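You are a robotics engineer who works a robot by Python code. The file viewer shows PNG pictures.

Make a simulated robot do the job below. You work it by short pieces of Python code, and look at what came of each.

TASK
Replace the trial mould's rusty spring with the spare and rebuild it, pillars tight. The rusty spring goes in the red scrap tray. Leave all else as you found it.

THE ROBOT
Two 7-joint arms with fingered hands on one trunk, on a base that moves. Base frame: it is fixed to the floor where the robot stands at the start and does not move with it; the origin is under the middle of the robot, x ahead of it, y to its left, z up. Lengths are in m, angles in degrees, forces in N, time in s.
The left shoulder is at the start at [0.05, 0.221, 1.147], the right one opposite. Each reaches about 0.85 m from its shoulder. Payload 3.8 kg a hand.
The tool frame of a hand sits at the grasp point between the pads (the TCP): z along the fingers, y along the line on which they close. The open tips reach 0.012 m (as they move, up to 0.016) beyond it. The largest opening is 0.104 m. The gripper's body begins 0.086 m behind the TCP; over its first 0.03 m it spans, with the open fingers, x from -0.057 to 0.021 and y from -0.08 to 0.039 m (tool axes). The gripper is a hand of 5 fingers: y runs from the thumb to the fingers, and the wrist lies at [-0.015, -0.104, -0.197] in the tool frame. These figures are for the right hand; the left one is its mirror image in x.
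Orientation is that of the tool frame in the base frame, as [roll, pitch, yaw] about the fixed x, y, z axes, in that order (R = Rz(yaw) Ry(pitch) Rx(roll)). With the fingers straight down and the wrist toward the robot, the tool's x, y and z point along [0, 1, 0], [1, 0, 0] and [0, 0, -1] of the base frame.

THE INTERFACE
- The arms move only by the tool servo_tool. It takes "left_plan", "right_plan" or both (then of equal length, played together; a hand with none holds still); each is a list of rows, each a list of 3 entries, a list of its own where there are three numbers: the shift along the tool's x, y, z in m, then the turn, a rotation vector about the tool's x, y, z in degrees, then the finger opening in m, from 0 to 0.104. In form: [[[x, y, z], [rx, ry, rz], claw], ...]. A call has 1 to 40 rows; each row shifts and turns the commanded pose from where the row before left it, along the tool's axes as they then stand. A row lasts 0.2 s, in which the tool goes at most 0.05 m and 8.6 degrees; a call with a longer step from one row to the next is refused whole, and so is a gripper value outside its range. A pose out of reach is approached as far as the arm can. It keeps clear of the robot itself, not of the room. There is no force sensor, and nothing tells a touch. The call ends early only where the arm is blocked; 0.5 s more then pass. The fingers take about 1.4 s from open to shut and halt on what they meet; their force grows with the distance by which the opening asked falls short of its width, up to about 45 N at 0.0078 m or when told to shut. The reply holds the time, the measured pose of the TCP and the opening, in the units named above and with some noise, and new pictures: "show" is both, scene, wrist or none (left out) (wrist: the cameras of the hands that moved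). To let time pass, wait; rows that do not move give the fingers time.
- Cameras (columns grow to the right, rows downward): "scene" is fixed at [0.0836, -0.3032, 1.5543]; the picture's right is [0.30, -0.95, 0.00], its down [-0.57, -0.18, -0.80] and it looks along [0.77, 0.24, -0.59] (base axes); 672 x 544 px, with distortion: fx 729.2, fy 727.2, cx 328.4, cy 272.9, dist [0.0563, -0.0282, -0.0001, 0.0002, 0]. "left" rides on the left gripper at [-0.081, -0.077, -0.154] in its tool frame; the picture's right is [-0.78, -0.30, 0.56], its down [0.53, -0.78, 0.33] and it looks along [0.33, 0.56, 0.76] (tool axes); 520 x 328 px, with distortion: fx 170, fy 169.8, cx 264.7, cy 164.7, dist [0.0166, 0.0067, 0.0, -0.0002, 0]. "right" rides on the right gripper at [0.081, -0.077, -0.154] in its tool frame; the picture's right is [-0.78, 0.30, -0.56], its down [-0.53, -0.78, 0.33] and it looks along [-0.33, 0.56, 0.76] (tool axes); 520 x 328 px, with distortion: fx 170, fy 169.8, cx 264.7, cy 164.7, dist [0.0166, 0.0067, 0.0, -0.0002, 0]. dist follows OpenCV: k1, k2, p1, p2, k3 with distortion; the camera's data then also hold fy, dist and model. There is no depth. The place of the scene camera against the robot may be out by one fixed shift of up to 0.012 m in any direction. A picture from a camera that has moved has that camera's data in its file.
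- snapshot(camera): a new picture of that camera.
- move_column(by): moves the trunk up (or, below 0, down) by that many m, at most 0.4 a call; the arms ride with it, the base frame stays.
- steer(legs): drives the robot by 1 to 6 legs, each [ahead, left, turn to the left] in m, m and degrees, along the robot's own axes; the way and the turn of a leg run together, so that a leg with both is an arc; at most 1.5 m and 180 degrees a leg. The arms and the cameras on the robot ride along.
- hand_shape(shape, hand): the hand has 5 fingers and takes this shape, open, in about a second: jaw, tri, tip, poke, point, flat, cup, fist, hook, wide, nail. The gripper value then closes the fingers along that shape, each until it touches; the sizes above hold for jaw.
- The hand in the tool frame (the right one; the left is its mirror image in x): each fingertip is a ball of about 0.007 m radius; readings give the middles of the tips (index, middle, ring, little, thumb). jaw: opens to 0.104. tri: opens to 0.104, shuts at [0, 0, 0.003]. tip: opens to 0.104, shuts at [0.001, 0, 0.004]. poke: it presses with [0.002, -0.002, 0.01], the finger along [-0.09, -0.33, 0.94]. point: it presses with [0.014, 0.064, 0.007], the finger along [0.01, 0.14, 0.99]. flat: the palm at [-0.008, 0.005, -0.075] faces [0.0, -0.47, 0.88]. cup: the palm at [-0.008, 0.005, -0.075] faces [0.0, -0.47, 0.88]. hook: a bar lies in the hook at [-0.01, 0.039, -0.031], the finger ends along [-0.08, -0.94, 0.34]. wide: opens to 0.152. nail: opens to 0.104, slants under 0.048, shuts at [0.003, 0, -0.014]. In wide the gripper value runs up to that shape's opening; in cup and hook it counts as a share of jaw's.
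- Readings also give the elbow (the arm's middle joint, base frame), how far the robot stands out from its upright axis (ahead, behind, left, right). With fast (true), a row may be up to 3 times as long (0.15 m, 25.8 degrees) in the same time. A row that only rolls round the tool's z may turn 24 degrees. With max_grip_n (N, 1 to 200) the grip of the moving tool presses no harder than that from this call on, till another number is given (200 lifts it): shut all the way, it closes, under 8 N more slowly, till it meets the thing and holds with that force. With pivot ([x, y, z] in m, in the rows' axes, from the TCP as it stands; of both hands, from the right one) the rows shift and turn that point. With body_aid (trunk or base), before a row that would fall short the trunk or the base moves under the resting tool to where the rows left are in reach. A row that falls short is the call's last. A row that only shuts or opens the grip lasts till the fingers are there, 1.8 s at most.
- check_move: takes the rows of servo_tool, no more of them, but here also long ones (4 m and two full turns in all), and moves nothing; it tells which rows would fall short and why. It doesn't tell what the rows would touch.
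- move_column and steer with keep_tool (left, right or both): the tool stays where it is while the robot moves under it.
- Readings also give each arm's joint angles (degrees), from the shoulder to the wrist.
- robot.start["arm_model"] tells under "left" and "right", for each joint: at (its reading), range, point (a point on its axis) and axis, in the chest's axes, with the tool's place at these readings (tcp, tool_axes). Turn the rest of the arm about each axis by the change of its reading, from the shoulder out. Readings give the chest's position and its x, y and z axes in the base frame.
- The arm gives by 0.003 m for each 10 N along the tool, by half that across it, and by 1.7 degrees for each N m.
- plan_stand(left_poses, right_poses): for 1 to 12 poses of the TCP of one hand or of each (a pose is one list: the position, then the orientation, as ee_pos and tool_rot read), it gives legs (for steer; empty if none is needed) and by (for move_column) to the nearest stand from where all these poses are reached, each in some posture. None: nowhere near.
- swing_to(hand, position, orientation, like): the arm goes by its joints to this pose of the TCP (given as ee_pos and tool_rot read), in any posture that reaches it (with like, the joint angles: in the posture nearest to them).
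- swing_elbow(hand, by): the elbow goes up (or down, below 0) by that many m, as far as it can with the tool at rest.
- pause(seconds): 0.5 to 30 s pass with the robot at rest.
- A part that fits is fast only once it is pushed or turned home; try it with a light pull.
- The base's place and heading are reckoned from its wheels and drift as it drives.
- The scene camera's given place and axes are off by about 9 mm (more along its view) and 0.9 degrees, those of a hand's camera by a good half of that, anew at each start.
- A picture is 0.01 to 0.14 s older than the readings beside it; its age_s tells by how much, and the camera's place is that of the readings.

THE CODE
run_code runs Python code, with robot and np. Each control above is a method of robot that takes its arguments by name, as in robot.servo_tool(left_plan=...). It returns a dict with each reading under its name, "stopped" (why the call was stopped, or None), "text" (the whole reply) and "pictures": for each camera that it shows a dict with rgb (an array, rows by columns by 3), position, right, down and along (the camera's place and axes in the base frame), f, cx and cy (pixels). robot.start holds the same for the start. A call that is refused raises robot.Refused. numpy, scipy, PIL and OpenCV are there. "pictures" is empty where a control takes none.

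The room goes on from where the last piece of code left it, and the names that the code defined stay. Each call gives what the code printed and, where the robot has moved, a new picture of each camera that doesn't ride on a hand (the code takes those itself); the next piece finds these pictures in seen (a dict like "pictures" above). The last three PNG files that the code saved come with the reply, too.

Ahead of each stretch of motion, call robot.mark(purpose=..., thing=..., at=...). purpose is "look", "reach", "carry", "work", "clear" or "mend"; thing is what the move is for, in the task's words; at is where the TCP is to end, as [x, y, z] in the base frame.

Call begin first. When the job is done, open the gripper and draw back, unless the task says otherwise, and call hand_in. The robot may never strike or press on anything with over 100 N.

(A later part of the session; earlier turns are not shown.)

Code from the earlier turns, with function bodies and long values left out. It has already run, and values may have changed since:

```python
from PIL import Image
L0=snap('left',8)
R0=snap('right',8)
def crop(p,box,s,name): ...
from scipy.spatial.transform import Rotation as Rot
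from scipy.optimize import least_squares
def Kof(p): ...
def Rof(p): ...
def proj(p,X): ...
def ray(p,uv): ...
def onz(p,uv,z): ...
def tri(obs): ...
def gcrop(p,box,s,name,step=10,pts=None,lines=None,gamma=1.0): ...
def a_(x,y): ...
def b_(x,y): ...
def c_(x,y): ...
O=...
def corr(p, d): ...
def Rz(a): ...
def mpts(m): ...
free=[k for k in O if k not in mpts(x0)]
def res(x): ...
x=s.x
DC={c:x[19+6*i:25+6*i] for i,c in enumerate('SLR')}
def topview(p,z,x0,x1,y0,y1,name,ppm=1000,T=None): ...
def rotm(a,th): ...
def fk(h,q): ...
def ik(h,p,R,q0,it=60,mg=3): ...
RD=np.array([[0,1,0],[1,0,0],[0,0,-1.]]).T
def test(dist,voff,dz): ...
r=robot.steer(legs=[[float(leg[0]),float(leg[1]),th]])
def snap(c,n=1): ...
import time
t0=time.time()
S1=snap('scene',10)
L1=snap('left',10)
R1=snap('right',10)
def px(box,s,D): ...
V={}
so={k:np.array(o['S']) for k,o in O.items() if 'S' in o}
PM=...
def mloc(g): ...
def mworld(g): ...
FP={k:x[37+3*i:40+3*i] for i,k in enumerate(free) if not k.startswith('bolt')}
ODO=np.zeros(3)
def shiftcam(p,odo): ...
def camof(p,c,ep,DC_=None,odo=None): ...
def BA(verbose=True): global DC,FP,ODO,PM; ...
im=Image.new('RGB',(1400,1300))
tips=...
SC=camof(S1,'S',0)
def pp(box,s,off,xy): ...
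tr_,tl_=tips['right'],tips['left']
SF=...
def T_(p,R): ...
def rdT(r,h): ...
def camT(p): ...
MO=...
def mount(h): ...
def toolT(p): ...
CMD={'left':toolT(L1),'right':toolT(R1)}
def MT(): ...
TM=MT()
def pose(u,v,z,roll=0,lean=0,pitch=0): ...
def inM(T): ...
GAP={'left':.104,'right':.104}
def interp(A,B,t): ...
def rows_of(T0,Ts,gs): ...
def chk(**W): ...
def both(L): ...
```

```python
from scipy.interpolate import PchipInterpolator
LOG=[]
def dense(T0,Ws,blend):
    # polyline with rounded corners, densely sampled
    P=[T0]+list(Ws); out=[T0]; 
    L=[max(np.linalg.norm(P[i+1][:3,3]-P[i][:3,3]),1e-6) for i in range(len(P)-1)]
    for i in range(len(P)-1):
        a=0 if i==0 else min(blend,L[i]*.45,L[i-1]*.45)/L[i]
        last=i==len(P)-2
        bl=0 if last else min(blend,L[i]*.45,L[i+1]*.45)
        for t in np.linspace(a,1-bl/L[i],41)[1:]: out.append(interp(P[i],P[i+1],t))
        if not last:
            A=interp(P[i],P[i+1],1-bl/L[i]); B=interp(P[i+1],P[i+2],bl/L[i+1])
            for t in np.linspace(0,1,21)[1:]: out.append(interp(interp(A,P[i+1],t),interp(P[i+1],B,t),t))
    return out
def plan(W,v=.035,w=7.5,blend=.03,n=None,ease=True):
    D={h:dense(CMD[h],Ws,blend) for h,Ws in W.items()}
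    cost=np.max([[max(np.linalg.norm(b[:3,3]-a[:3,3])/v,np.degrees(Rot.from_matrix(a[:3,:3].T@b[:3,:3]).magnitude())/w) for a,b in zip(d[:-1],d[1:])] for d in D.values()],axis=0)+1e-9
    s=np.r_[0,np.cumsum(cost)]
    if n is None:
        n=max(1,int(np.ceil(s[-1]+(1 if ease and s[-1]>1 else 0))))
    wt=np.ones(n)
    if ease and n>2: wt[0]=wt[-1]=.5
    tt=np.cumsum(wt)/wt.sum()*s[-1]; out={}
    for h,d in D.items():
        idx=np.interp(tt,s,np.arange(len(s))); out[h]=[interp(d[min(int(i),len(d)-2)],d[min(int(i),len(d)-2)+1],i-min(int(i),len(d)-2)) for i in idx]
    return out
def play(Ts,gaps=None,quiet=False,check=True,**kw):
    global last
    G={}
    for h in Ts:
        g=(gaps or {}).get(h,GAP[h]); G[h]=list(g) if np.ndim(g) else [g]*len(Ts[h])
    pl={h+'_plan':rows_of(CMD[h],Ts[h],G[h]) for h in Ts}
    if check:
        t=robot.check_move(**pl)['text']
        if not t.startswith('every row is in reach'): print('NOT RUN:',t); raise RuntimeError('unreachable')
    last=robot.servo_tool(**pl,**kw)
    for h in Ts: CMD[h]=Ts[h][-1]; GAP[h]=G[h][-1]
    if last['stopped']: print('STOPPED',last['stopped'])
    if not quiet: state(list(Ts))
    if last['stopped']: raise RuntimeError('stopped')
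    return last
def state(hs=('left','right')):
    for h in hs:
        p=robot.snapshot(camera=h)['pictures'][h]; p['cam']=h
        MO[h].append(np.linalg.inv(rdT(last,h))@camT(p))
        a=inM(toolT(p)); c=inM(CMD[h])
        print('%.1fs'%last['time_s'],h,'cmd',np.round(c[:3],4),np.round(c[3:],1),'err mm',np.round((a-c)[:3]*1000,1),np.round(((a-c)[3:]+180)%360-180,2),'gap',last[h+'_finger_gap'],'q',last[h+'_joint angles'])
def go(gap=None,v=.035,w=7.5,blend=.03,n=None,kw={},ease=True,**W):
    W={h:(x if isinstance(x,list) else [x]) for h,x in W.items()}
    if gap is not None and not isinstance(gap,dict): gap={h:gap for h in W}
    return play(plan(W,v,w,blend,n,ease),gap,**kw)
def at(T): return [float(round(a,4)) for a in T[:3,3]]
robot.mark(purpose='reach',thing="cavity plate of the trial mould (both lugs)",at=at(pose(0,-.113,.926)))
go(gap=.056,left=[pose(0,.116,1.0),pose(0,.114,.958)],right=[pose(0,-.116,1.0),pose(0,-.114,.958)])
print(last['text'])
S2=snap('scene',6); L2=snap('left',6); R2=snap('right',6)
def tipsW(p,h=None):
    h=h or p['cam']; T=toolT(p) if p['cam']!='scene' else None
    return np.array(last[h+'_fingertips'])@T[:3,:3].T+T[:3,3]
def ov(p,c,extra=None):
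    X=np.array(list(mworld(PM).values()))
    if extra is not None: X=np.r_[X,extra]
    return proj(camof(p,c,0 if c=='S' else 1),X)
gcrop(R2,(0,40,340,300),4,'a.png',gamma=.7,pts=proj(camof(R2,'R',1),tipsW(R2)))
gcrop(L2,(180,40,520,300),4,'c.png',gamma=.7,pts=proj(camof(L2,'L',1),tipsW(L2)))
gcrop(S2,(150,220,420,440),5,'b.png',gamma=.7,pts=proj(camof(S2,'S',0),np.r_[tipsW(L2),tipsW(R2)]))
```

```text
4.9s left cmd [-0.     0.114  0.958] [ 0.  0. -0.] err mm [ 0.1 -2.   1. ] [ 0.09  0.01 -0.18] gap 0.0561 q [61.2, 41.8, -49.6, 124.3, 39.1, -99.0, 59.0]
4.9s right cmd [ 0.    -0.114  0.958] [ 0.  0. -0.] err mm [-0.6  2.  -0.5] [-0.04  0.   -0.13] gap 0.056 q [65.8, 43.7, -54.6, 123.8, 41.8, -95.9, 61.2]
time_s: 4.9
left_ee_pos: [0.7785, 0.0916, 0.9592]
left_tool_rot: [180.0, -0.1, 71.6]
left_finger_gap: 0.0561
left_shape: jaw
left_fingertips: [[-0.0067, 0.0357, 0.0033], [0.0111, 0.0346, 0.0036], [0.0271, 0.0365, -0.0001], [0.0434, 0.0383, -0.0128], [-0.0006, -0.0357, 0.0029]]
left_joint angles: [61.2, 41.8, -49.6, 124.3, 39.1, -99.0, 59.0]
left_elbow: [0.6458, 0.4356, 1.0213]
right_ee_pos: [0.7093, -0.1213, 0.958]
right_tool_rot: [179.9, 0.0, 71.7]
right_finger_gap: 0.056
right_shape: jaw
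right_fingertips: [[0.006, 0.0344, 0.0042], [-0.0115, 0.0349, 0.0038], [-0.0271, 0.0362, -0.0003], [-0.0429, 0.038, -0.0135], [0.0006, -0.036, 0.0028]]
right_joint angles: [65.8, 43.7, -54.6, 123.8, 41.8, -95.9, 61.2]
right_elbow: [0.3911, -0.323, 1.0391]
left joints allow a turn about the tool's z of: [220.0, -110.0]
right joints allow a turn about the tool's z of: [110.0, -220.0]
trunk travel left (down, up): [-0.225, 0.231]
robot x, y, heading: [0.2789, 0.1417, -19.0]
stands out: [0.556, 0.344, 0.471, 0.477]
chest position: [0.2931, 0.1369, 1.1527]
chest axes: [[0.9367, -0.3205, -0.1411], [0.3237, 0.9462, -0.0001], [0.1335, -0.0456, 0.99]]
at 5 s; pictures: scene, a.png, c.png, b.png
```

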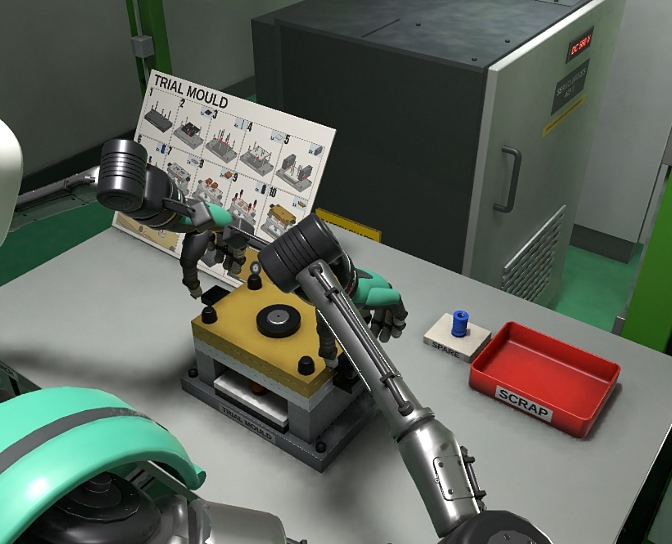

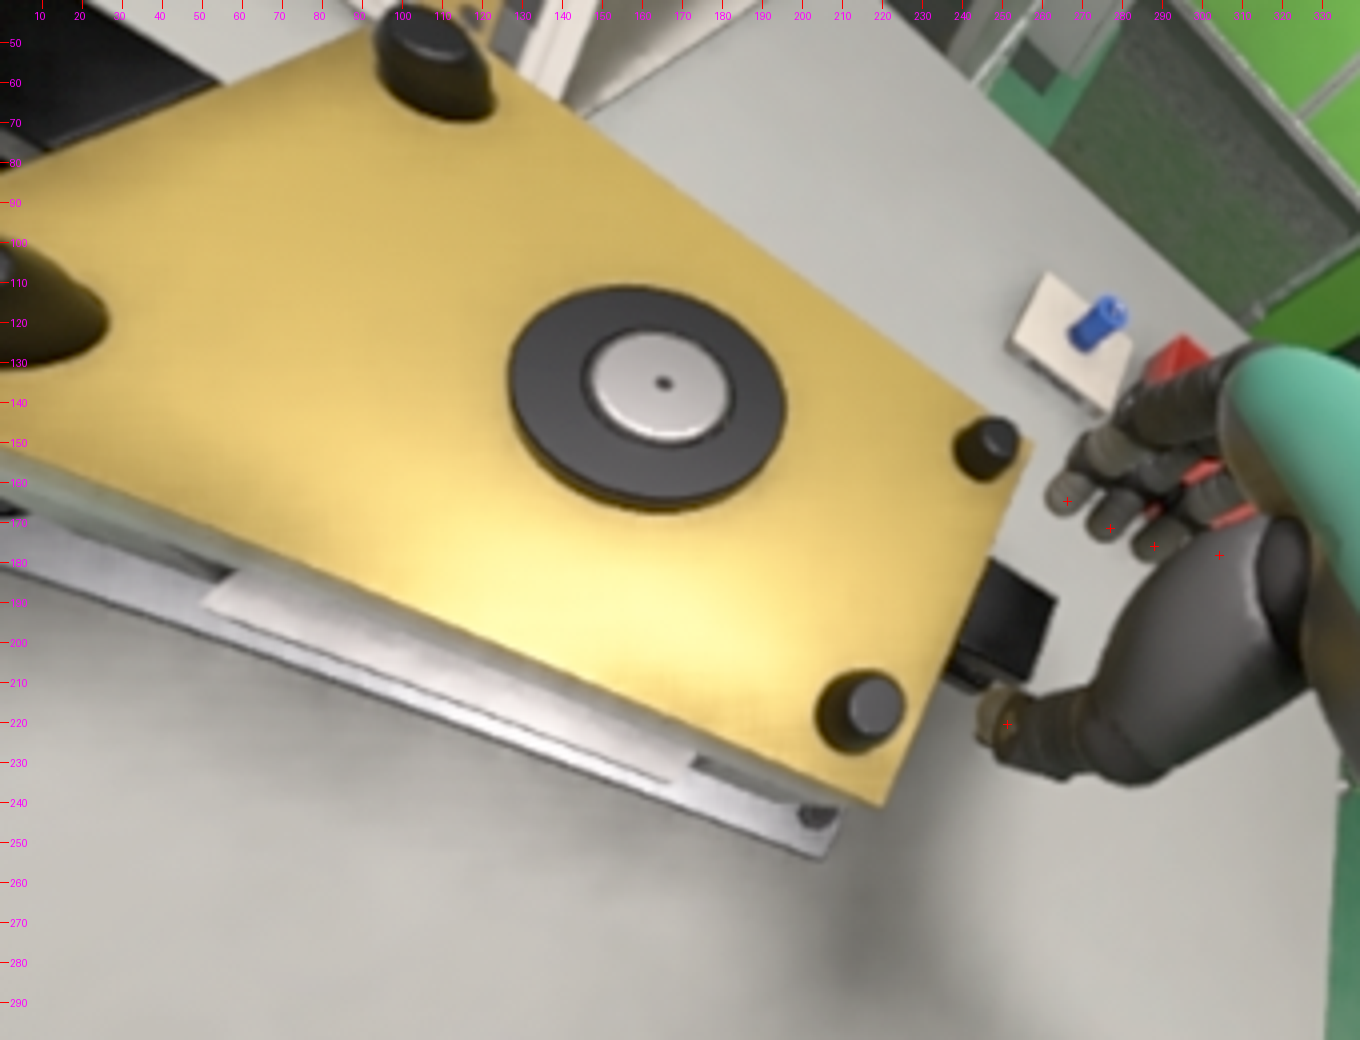

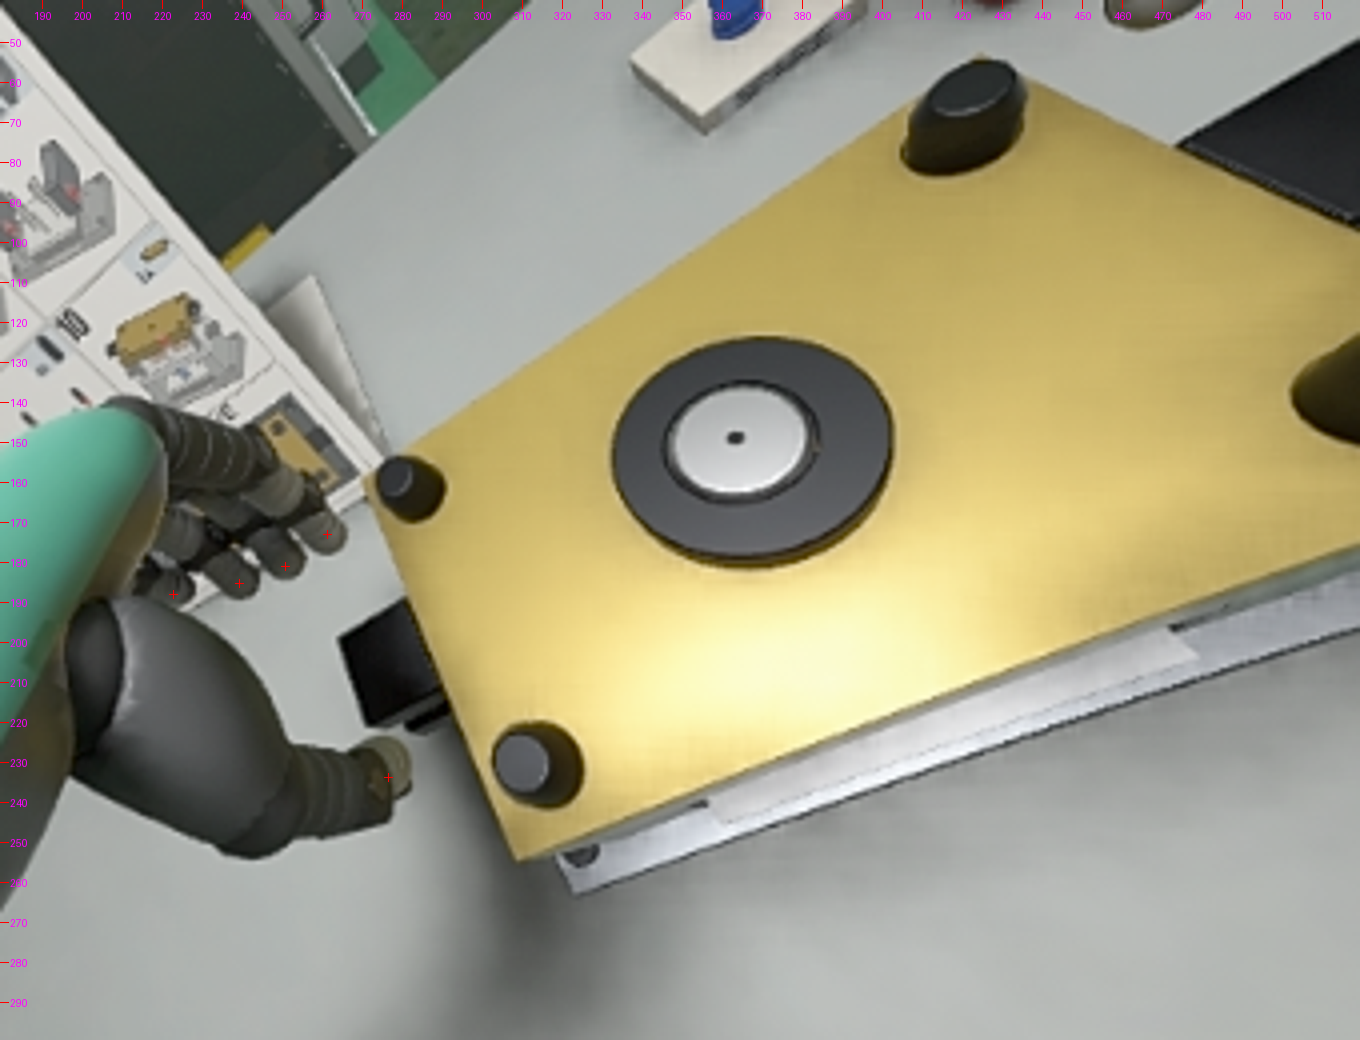

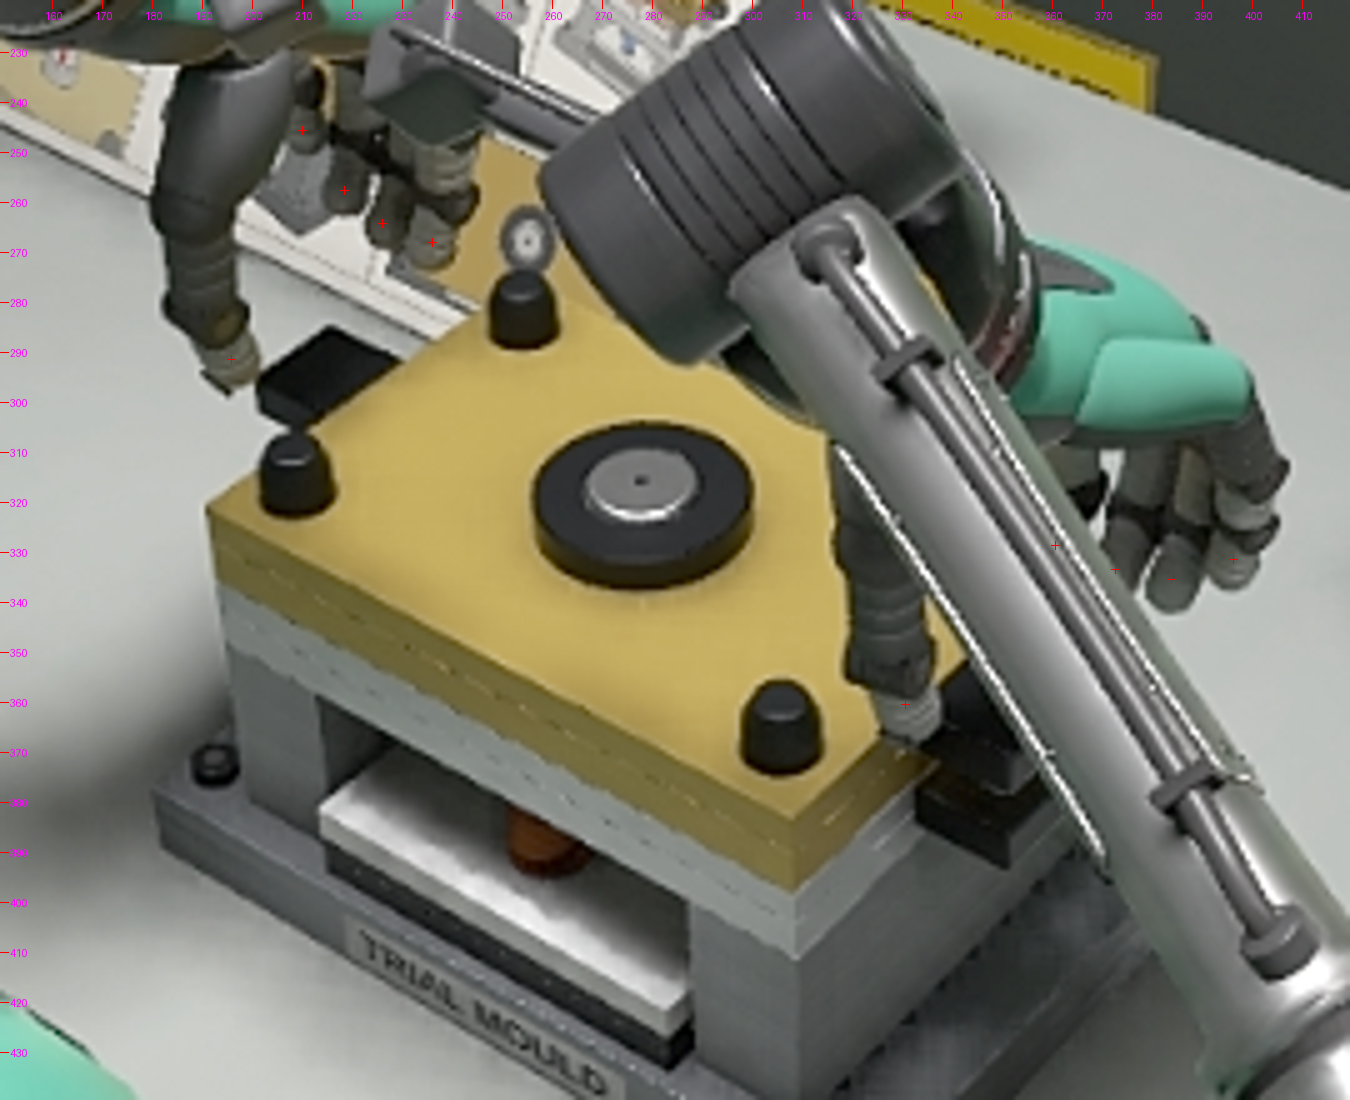

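```python
print(inM(toolT(L2)),inM(toolT(R2)),L2['sd'],R2['sd']); print(mount('left'),mount('right'))
V['R2']=dict(p=R2,c='R',ep=1,s=.35,o=px((0,40),4,dict(sprue=(664,383),topFR=(882,808),topBR=(1034,441),pFR=(874,707),pBR=(998,434),pBL=(424,28),lugR_B=(1059,599),lugR_F=(1031,681),baseFRt=(822,860),
   spare=(1113,310),blockFL=(1010,336),blockBL=(1047,271))))
V['L2']=dict(p=L2,c='L',ep=1,s=.35,o=px((180,40),4,dict(sprue=(736,438),topFL=(518,861),topBL=(361,479),pFL=(521,762),pBL=(396,475),pBR=(974,87),lugL_B=(337,637),lugL_F=(366,727),baseFLt=(575,895),blockFL=(703,120),blockBL=(631,62))))
tl_,tr_=tipsW(L2),tipsW(R2)
V['L2']['fix']=[(tl_[i],pp((180,40),4,(0,0),xy),.8) for i,xy in((0,(327,534)),(1,(285,558)),(2,(239,579)))]
V['R2']['fix']=[(tr_[i],pp((0,40),4,(0,0),xy),.8) for i,xy in((0,(1065,496)),(1,(1107,522)),(2,(1152,541)))]
for k in('L1','R1'): V[k]['fix']=[(a,b,2.5) for a,b,c in V[k]['fix']]
V['S']['fix']=SF+[(X,pp((150,220),5,(0,0),xy),1.) for X,xy in((tl_[0],(432,245)),(tl_[1],(385,225)),(tl_[2],(345,191)),(tl_[4],(233,365)),(tr_[2],(1172,585)),(tr_[4],(910,713)))]
BA()
print(np.linalg.inv(TM)@MT())
```

```text
[ 0.0002  0.1119  0.9591  0.0796 -0.0145 -0.1949] [-0.0006 -0.112   0.9575 -0.038   0.0021 -0.1311] [0. 0. 0.] [0. 0. 0.]
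[[-0.7764  0.5343  0.3342 -0.0812]
 [-0.2952 -0.7768  0.5562 -0.0769]
 [ 0.5568  0.3332  0.7609 -0.1539]
 [ 0.      0.      0.      1.    ]] [[-0.7764 -0.5343 -0.3342  0.0812]
 [ 0.2952 -0.7768  0.5562 -0.0769]
 [-0.5568  0.3332  0.7609 -0.1539]
 [ 0.      0.      0.      1.    ]]
R0 rms 0.51 {'pBL': [1.0, 1.1], 'cavFLb': [-1.1, -0.6], 'coreFLb': [-0.9, -0.8], 'baseFLb': [-0.4, 1.3], 'blockFL': [0.6, -1.0]}
L0 rms 0.53 {'pFL': [-1.0, -0.8], 'pFR': [-1.0, -0.3], 'pBR': [-1.4, 0.0], 'lugL_F': [0.2, 2.0]}
S rms 0.36 {'coreFRb': [0.1, 1.0], 'lugR_Fi': [-0.8, -0.5], 'clugR_Fi': [-0.8, -0.9], 'spFR': [0.3, 1.0]}
  fix [-0.1 -0.3]
  fix [-0.2  0.8]
  fix [ 0.7 -0.5]
  fix [-0.8  1.2]
  fix [-1.3  0.1]
  fix [0.6 0.2]
  fix [ 0.3 -0.1]
  fix [-0.3  0. ]
  fix [0.1 0.2]
  fix [-0.  -0.8]
  fix [ 0.2 -0.8]
  fix [-0.8 -1.3]
R1 rms 0.48 {'lugR_B': [-0.9, -0.1], 'baseFRt': [0.9, -1.0], 'spFR': [-0.3, 1.7]}
  fix [ 2.8 -1.9]
  fix [-0.3  2.3]
  fix [-0.9  1.2]
  fix [0.2 1.6]
L1 rms 0.33 {}
  fix [-0.7 -2. ]
  fix [0.1 1. ]
  fix [-1.  -1.8]
  fix [ 1.3 -0. ]
R2 rms 0.38 {'pBR': [1.1, 0.3]}
  fix [-0.2  0.3]
  fix [0.1 0.7]
  fix [-0.   0.4]
L2 rms 0.28 {}
  fix [ 0.  -1.1]
  fix [0.1 0.9]
  fix [ 0.1 -0.2]
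{'cx': (0.7438, 0.0006), 'cy': (-0.015, 0.0003), 'yaw': (-18.2064, 0.1122), 'zt': (0.9316, 0.0008), 'hx': (0.0628, 0.0002), 'hy': (0.0976, 0.0002), 'tc': (0.0253, 0.0005), 'tk': (0.0236, 0.0007), 'px': (0.045, 0.0002), 'py': (0.081, 0.0002), 'zp': (0.9474, 0.0007), 'zs': (0.9461, 0.0008), 'bx': (0.0742, 0.0003), 'by': (0.1239, 0.0003), 'zb': (0.8236, 0.001), 'z0': (0.8006, 0.0011), 'lx': (0.0151, 0.0002), 'ly': (0.1269, 0.0003), 'zl': (0.931, 0.0008), 'lt': (0.0115, 0.0006), 'zl2': (0.9043, 0.0009), 'ox': (0.0601, 0.0003), 'oy': (0.1126, 0.0003), 'zo': (0.8306, 0.001)}
S [ 0.0019  0.0164 -0.0041] [ 0.5564 -1.0719 -0.5373]
L [ 0.0009 -0.0072 -0.0026] [-0.6309 -0.0919 -0.3052]
R [ 0.0002  0.0054 -0.0059] [-0.433   0.3969 -0.0728]
odo [ 0.     -0.0008 -0.2112]
{'spare': array([ 0.9385, -0.2267,  0.8506]), 'blockFL': array([ 0.9178, -0.1773,  0.8126]), 'blockBL': array([ 0.9836, -0.1992,  0.8128]), 'blockFR': array([ 0.8925, -0.2518,  0.8132]), 'blockBR': array([ 0.9596, -0.2736,  0.8128]), 'standBR': array([ 1.1011, -0.0038,  0.8015])}
[[ 1.     -0.0004  0.     -0.0006]
 [ 0.0004  1.      0.     -0.0002]
 [ 0.      0.      1.      0.    ]
 [ 0.      0.      0.      1.    ]]
at 5 s; pictures: none, as the robot has not moved
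```

```python
TM=MT()
def now(h):
    p=robot.snapshot(camera=h)['pictures'][h]; p['cam']=h; return toolT(p)
def sync(*hs):
    for h in hs or ('left','right'): CMD[h]=now(h)
sync()
go(v=.015,gap=.05,left=pose(0,.1135,.928),right=pose(0,-.1135,.928))
L3=snap('left',2); R3=snap('right',2)
im=Image.new('RGB',(1400,700))
im.paste(gcrop(L3,(210,140,330,260),5.8,None,gamma=.6),(0,0)); im.paste(gcrop(R3,(200,130,320,250),5.8,None,gamma=.6),(700,0)); im.save('a.png')
```

```text
6.1s left cmd [-0.      0.1135  0.928 ] [ 0.  0. -0.] err mm [-0.9  0.1 -1.7] [-0.   -0.08 -0.18] gap 0.0492 q [57.3, 43.3, -51.2, 124.5, 35.7, -94.9, 59.6]
6.1s right cmd [-0.     -0.1135  0.928 ] [-0.  0. -0.] err mm [ 0.3 -1.8  0.1] [0.03 0.13 0.31] gap 0.049 q [62.4, 45.1, -56.1, 123.7, 38.9, -92.1, 61.1]
at 6 s; pictures: scene, a.png
```

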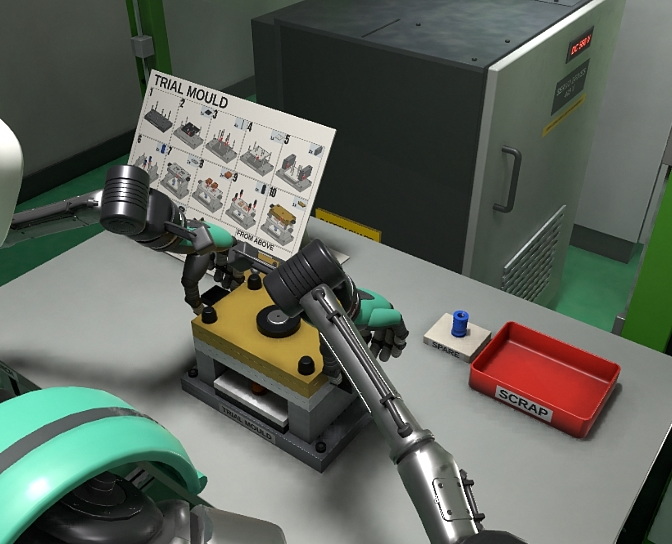

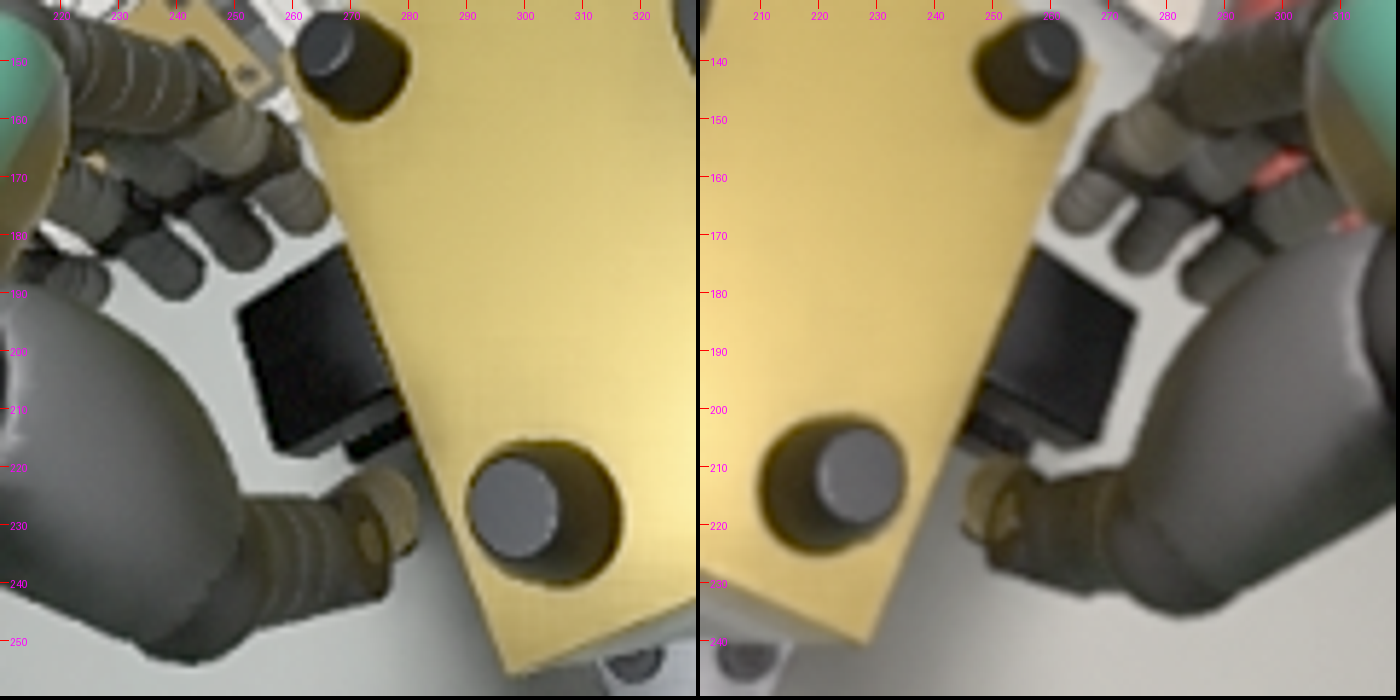

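```python
oL=px((210,140),5.8,dict(topFL=(509,677),pFL=(512,508),pBL=(325,44),lugL_B=(237,314),lugL_F=(276,446)))
oR=px((200,130),5.8,{k:(a-700,b) for k,(a,b) in dict(topFR=(866,645),topBR=(1101,65),pFR=(860,473),pBR=(1053,47),lugR_B=(1139,314),lugR_F=(1098,441)).items()})
def fitshift(p,c,o,X=None):
    X=X or mworld(PM); q=camof(p,c,1); ks=list(o)
    f=lambda d:(proj(q,np.array([X[k] for k in ks])-TM[:3,:3]@d)-np.array([o[k] for k in ks])).ravel()
    s=least_squares(f,np.zeros(3)); return np.round(s.x*1000,2),round(s.fun.std(),2)
print(fitshift(L3,'L',oL),fitshift(R3,'R',oR))
for k in('L1','R1','L2','R2'): print(k,fitshift(V[k]['p'],V[k]['c'],{a:b for a,b in V[k]['o'].items() if a in mworld(PM)}))
for h in MO: print(h,np.round([M[:3,3]*1000 for M in MO[h]],1).tolist())
print(last['text'])
```

```text
(array([0.37, 0.87, 1.7 ]), np.float64(0.42)) (array([-0.34, -0.08,  1.67]), np.float64(0.32))
L1 (array([ 0.08, -0.44, -0.4 ]), np.float64(0.37))
R1 (array([ 0.06,  1.17, -0.15]), np.float64(0.55))
L2 (array([-0.72,  0.21,  0.06]), np.float64(0.27))
R2 (array([-0.03, -0.8 , -0.26]), np.float64(0.42))
left [[-80.6, -78.3, -153.1], [-81.4, -77.7, -155.0], [-81.1, -75.8, -153.7], [-82.8, -77.3, -153.3]]
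right [[82.6, -76.5, -154.0], [80.4, -76.4, -153.9], [81.3, -77.1, -153.4], [81.4, -75.8, -153.4]]
time_s: 6.1
left_ee_pos: [0.7789, 0.0945, 0.9267]
left_tool_rot: [180.0, 0.0, 71.7]
left_finger_gap: 0.0492
left_shape: jaw
left_fingertips: [[-0.0057, 0.0318, 0.0043], [0.0113, 0.0319, 0.0047], [0.0273, 0.0332, 0.0], [0.0434, 0.035, -0.0129], [0.0001, -0.0325, 0.0032]]
left_joint angles: [57.3, 43.3, -51.2, 124.5, 35.7, -94.9, 59.6]
left_elbow: [0.6354, 0.4461, 1.0119]
right_ee_pos: [0.7074, -0.1245, 0.9287]
right_tool_rot: [-180.0, 0.0, 72.1]
right_finger_gap: 0.049
right_shape: jaw
right_fingertips: [[0.0059, 0.0317, 0.0043], [-0.0108, 0.0315, 0.0033], [-0.0269, 0.0336, -0.0003], [-0.0432, 0.0351, -0.0125], [-0.0004, -0.0332, 0.0027]]
right_joint angles: [62.4, 45.1, -56.1, 123.7, 38.9, -92.1, 61.1]
right_elbow: [0.3779, -0.3273, 1.0301]
left joints allow a turn about the tool's z of: [230.0, -110.0]
right joints allow a turn about the tool's z of: [110.0, -220.0]
trunk travel left (down, up): [-0.225, 0.231]
robot x, y, heading: [0.2789, 0.1417, -19.0]
stands out: [0.554, 0.344, 0.477, 0.482]
chest position: [0.293, 0.1368, 1.1527]
chest axes: [[0.9367, -0.3205, -0.141], [0.3237, 0.9461, 0.0001], [0.1334, -0.0457, 0.99]]
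at 6 s; pictures: none, as the robot has not moved
```

```python
def shiftM(T,d): 
    A=T.copy(); A[:3,3]=A[:3,3]+TM[:3,:3]@np.array(d,float); return A
CMD['right']=shiftM(CMD['right'],(0,-.0015,.0015))
play(dict(left=[CMD['left']]*2,right=[pose(0,-.1135,.928)]*2),dict(left=[.04,0],right=[.04,0]),max_grip_n=45)
print(last['left_fingertips'],last['right_fingertips'])
L4=snap('left',2); R4=snap('right',2)
im=Image.new('RGB',(1400,700))
im.paste(gcrop(L4,(210,140,330,260),5.8,None,gamma=.6),(0,0)); im.paste(gcrop(R4,(200,130,320,250),5.8,None,gamma=.6),(700,0)); im.save('a.png')
```

```text
8.0s left cmd [-0.      0.1135  0.928 ] [ 0.  0. -0.] err mm [-1.2  0.5 -1.2] [ 0.09 -0.16 -0.12] gap 0.0192 q [57.2, 43.4, -51.2, 124.7, 35.6, -94.9, 59.7]
8.0s right cmd [-0.     -0.1135  0.928 ] [0. 0. 0.] err mm [-1.6 -0.8 -0.6] [-0.13 -0.11  0.28] gap 0.0217 q [62.3, 44.9, -56.4, 123.8, 38.5, -92.1, 61.3]
[[-0.0062, 0.0191, 0.0039], [0.0119, 0.0189, 0.0045], [0.0261, 0.0119, 0.0008], [0.0429, 0.0146, -0.0115], [0.0005, -0.0207, 0.0022]] [[0.0075, 0.0198, 0.0034], [-0.0106, 0.0206, 0.0033], [-0.0269, 0.0153, -0.0001], [-0.0436, 0.0178, -0.0113], [0.001, -0.0187, 0.0022]]
at 8 s; pictures: scene, a.png
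```

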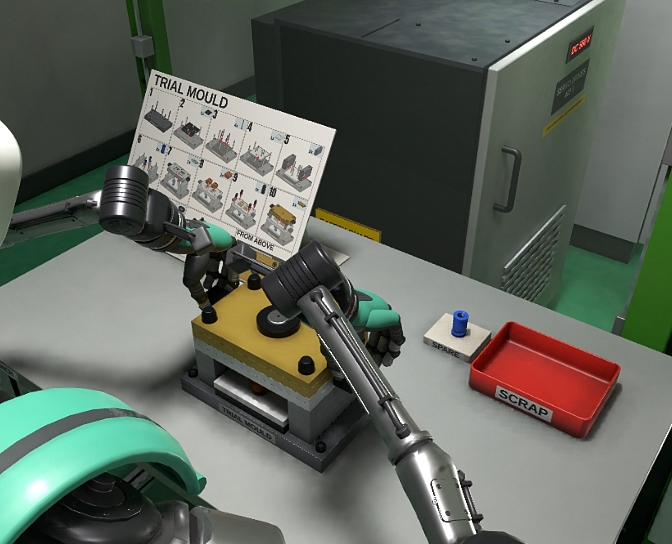

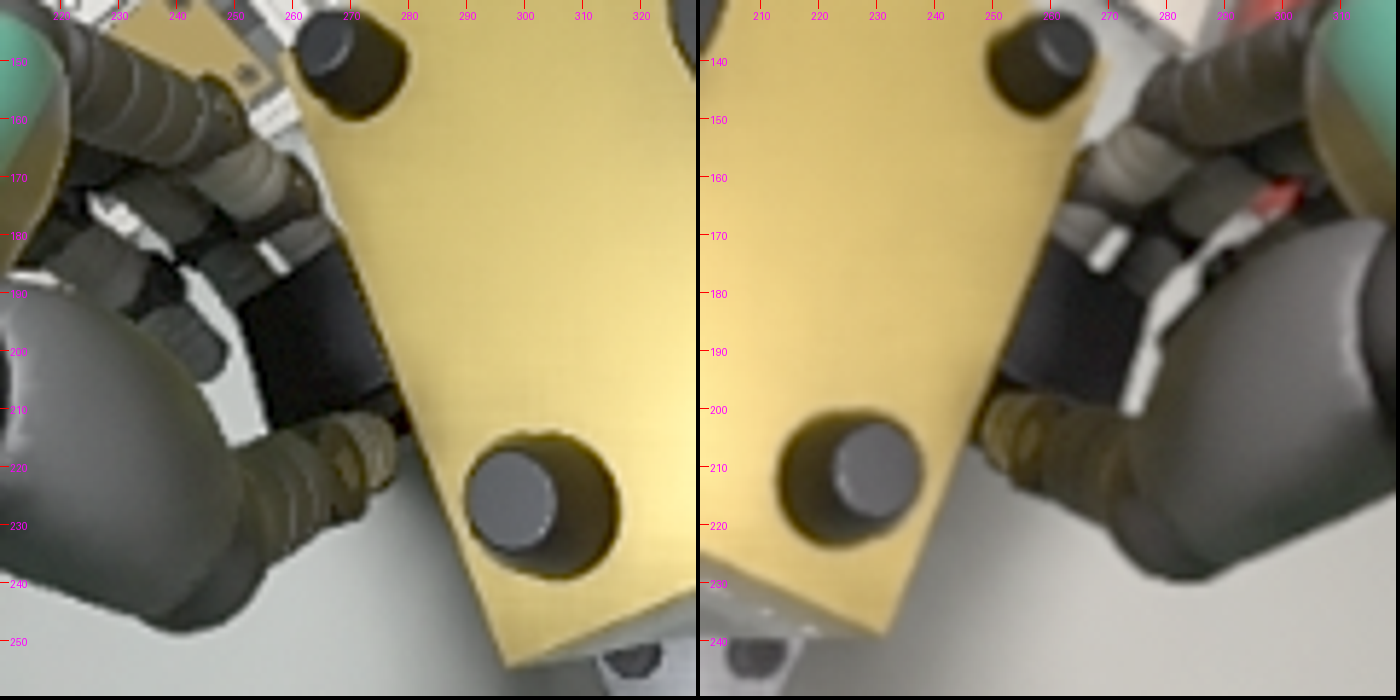

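```python
def two(u,v,z,yaw=0):
    d=Rz(yaw)@np.array([0,.1135,0])
    return dict(left=pose(u+d[0],v+d[1],z,yaw),right=pose(u-d[0],v-d[1],z,yaw))
def go2(L,**kw):
    W=[two(*a) for a in L]; return go(left=[w['left'] for w in W],right=[w['right'] for w in W],**kw)
robot.mark(purpose='carry',thing='cavity plate, off the pillars to the bench on the left',at=at(pose(-.06,.30-.1135,.822)))
go2([(0,0,.943)],v=.005)
L5=snap('left',2); R5=snap('right',2); S5=snap('scene',2)
im=Image.new('RGB',(1400,700))
im.paste(gcrop(L5,(210,140,330,260),5.8,None,gamma=.6),(0,0)); im.paste(gcrop(R5,(200,130,320,250),5.8,None,gamma=.6),(700,0)); im.save('a.png')
gcrop(S5,(150,240,420,460),5,'b.png',gamma=.7)
```

```text
9.4s left cmd [-0.      0.1135  0.943 ] [-0.  0.  0.] err mm [-0.2  1.3 -2.4] [ 0.12  0.15 -0.22] gap 0.0178 q [58.7, 42.9, -50.1, 124.8, 37.3, -96.9, 59.1]
9.4s right cmd [-0.     -0.1135  0.943 ] [0. 0. 0.] err mm [-1.8  0.2 -6.3] [-0.1   0.38  0.22] gap 0.0205 q [63.3, 44.4, -55.6, 123.9, 39.8, -93.8, 61.1]
at 9 s; pictures: scene, a.png, b.png
```

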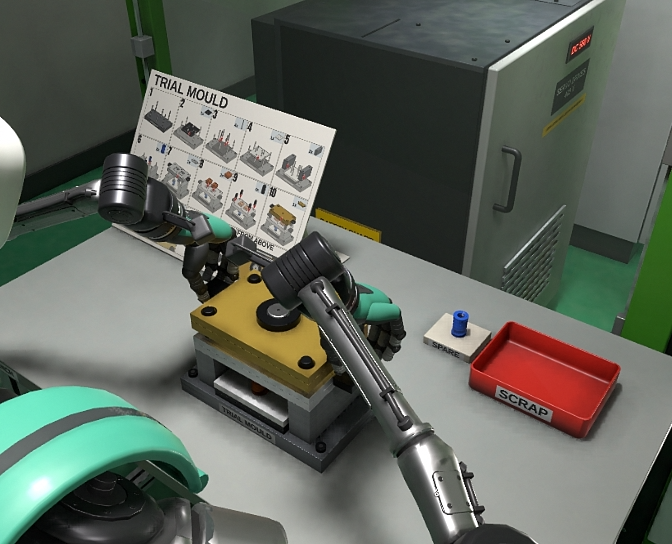

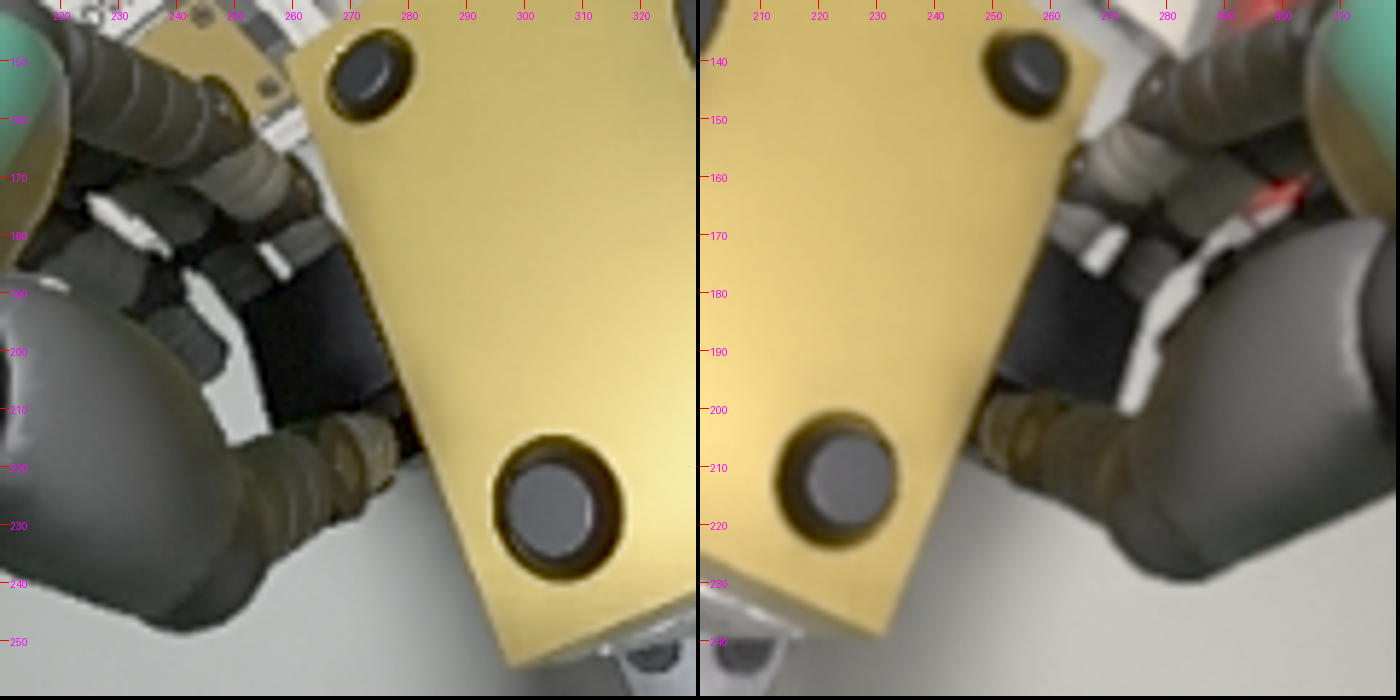

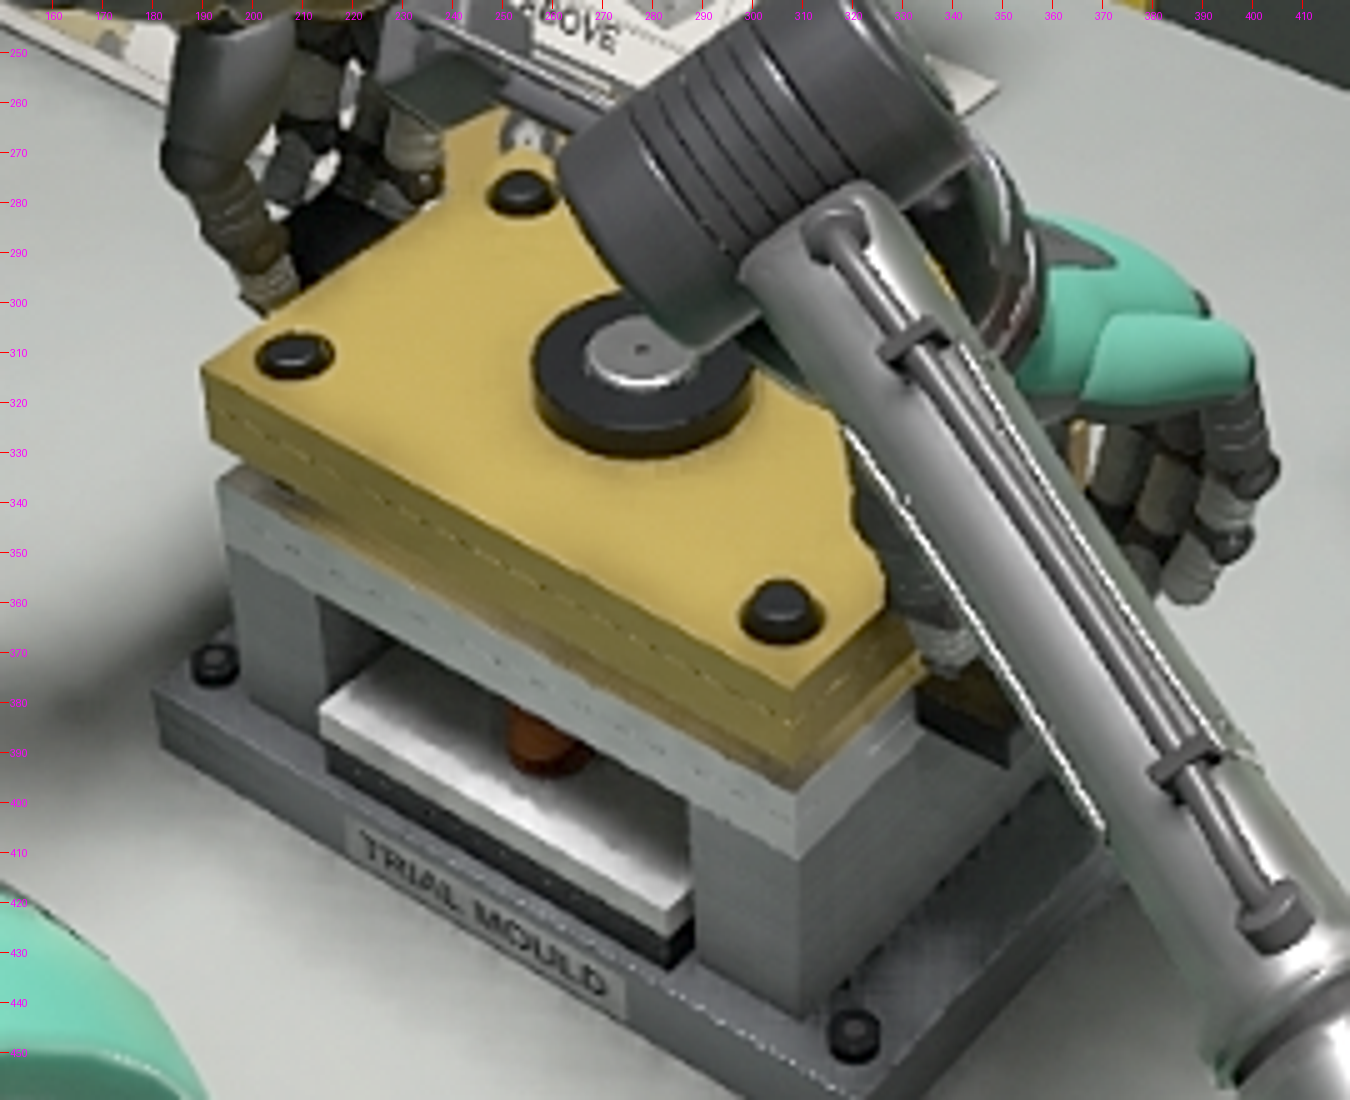

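```python
go(v=.006,blend=.002,left=[pose(0,.1135,.947),pose(0,.1135,.985)],right=[pose(0,-.1135,.950),pose(0,-.1135,.988)])
L6=snap('left',2); R6=snap('right',2); S6=snap('scene',2)
im=Image.new('RGB',(1400,700))
im.paste(gcrop(L6,(210,140,330,260),5.8,None,gamma=.6),(0,0)); im.paste(gcrop(R6,(200,130,320,250),5.8,None,gamma=.6),(700,0)); im.save('a.png')
gcrop(S6,(150,220,420,440),5,'b.png',gamma=.7)
```

```text
12.2s left cmd [-0.      0.1135  0.985 ] [0. 0. 0.] err mm [-1.   1.9 -0.8] [ 0.03  0.16 -0.11] gap 0.0177 q [63.6, 41.3, -47.4, 124.6, 41.9, -102.0, 58.3]
12.2s right cmd [-0.     -0.1135  0.988 ] [0. 0. 0.] err mm [-0.8 -0.8 -1.2] [-0.16  0.1   0.17] gap 0.0202 q [68.1, 42.5, -51.8, 123.5, 44.9, -99.4, 59.5]
at 12 s; pictures: scene, a.png, b.png
```

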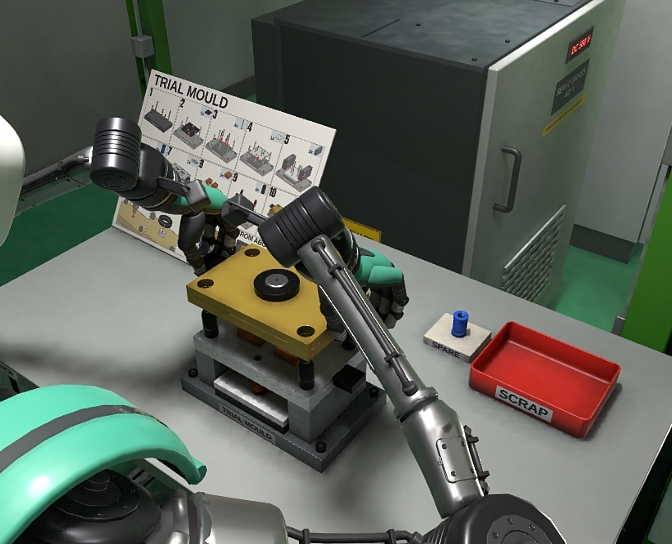

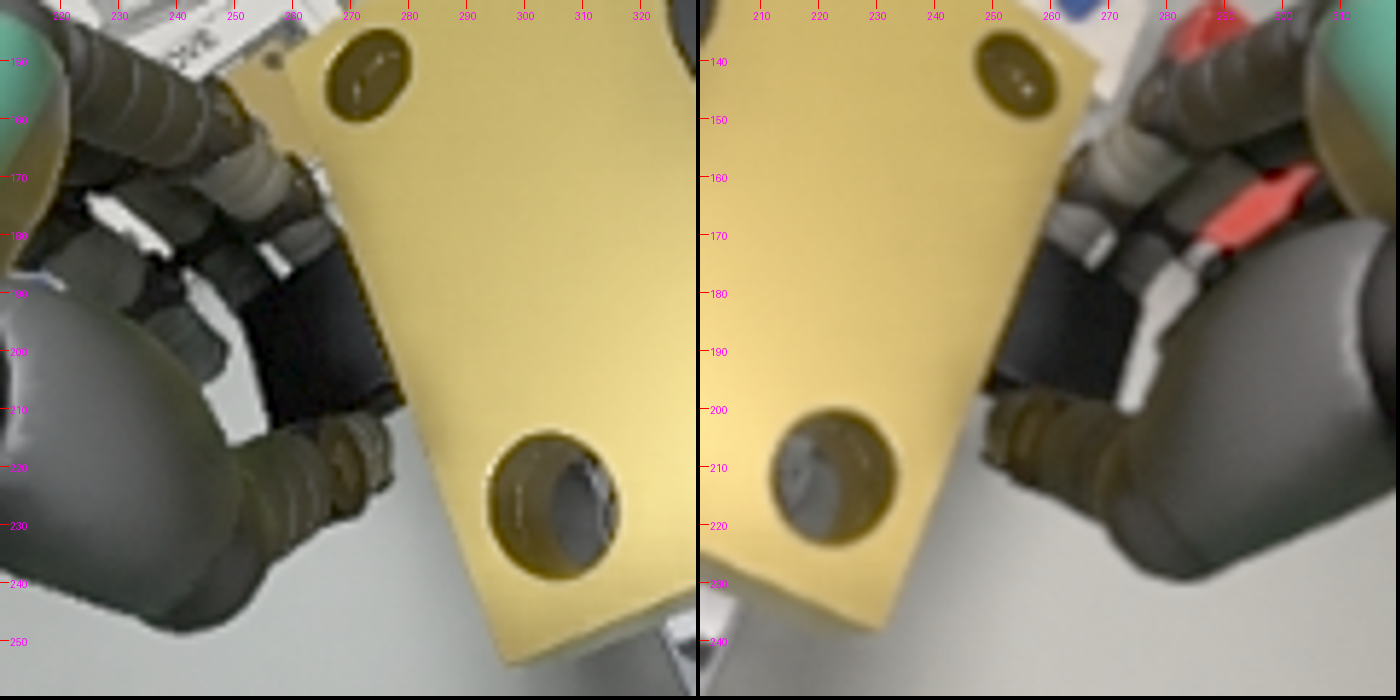

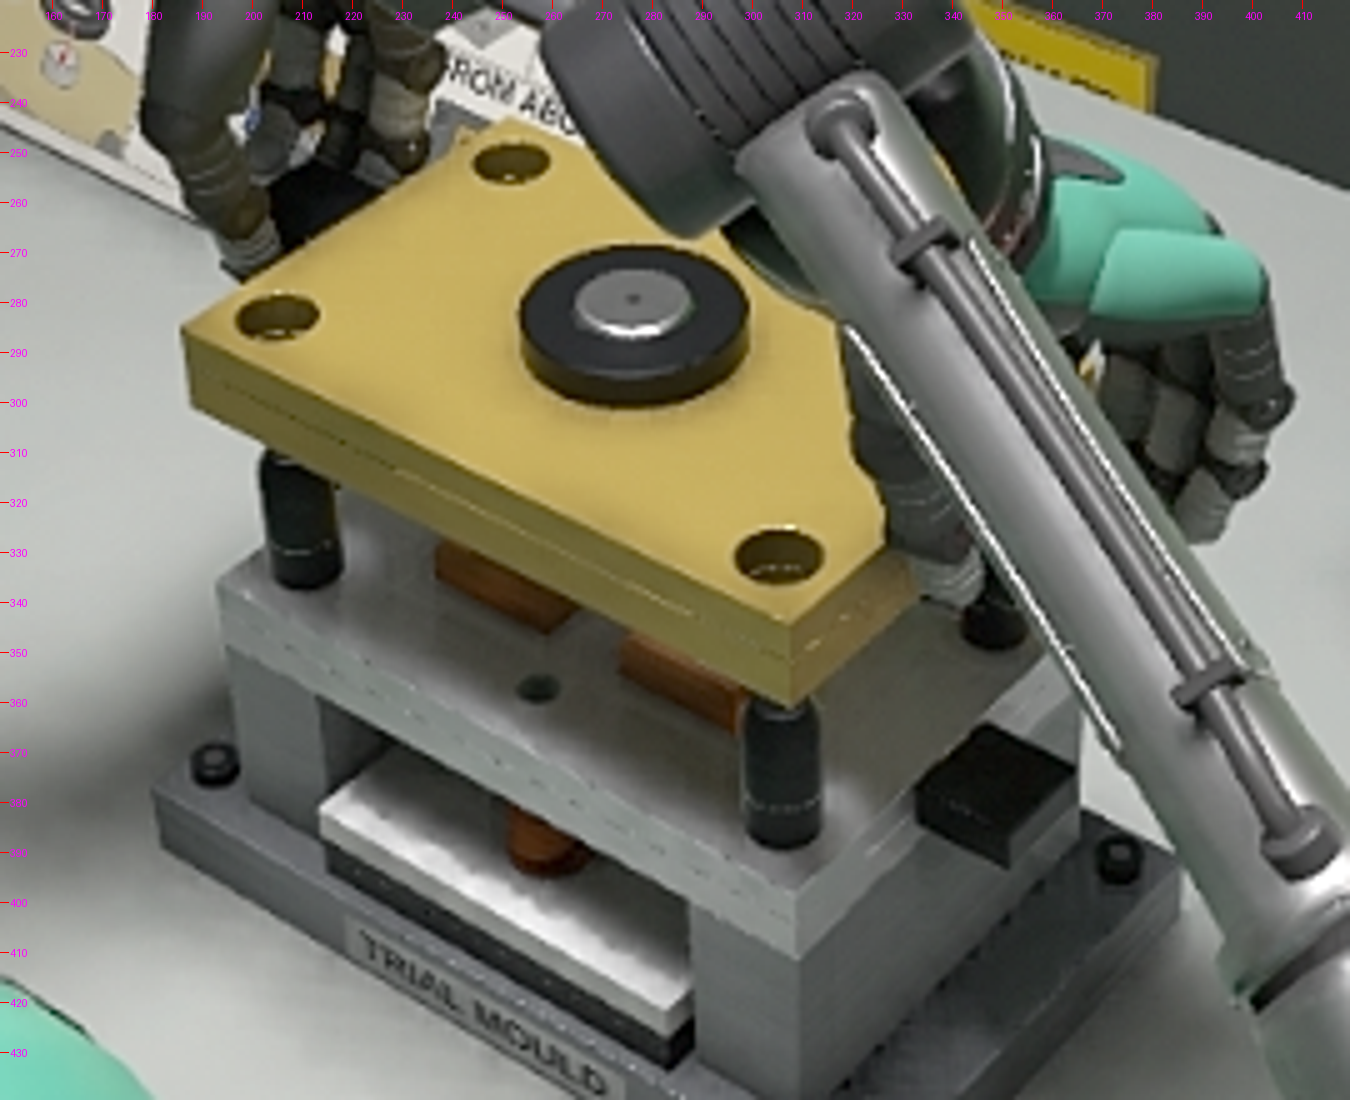

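```python
robot.mark(purpose='carry',thing='cavity plate, to the bench on the left',at=at(pose(-.08,.33-.1135,.822)))
go2([(-.08,.33,.985),(-.08,.33,.828)],v=.028,blend=.04)
L7=snap('left',2); R7=snap('right',2); S7=snap('scene',4)
Image.fromarray(R7['rgb']).resize((1300,820),Image.LANCZOS).save('r.png')
Image.fromarray(L7['rgb']).resize((1300,820),Image.LANCZOS).save('l.png')
gcrop(S7,(0,200,400,480),3.5,'b.png',gamma=.7)
```

```text
17.2s left cmd [-0.08    0.4435  0.828 ] [0. 0. 0.] err mm [-1.1  1.2 -2.5] [-0.13  0.11  0.03] gap 0.0181 q [42.0, 107.8, -65.9, 119.9, 61.3, -22.8, 38.8]
17.2s right cmd [-0.08    0.2165  0.828 ] [0. 0. 0.] err mm [-0.2 -0.1  0.1] [0.14 0.17 0.27] gap 0.0204 q [75.7, -12.3, -92.8, 83.6, 31.3, -92.8, 94.7]
at 17 s; pictures: scene, r.png, l.png, b.png
```

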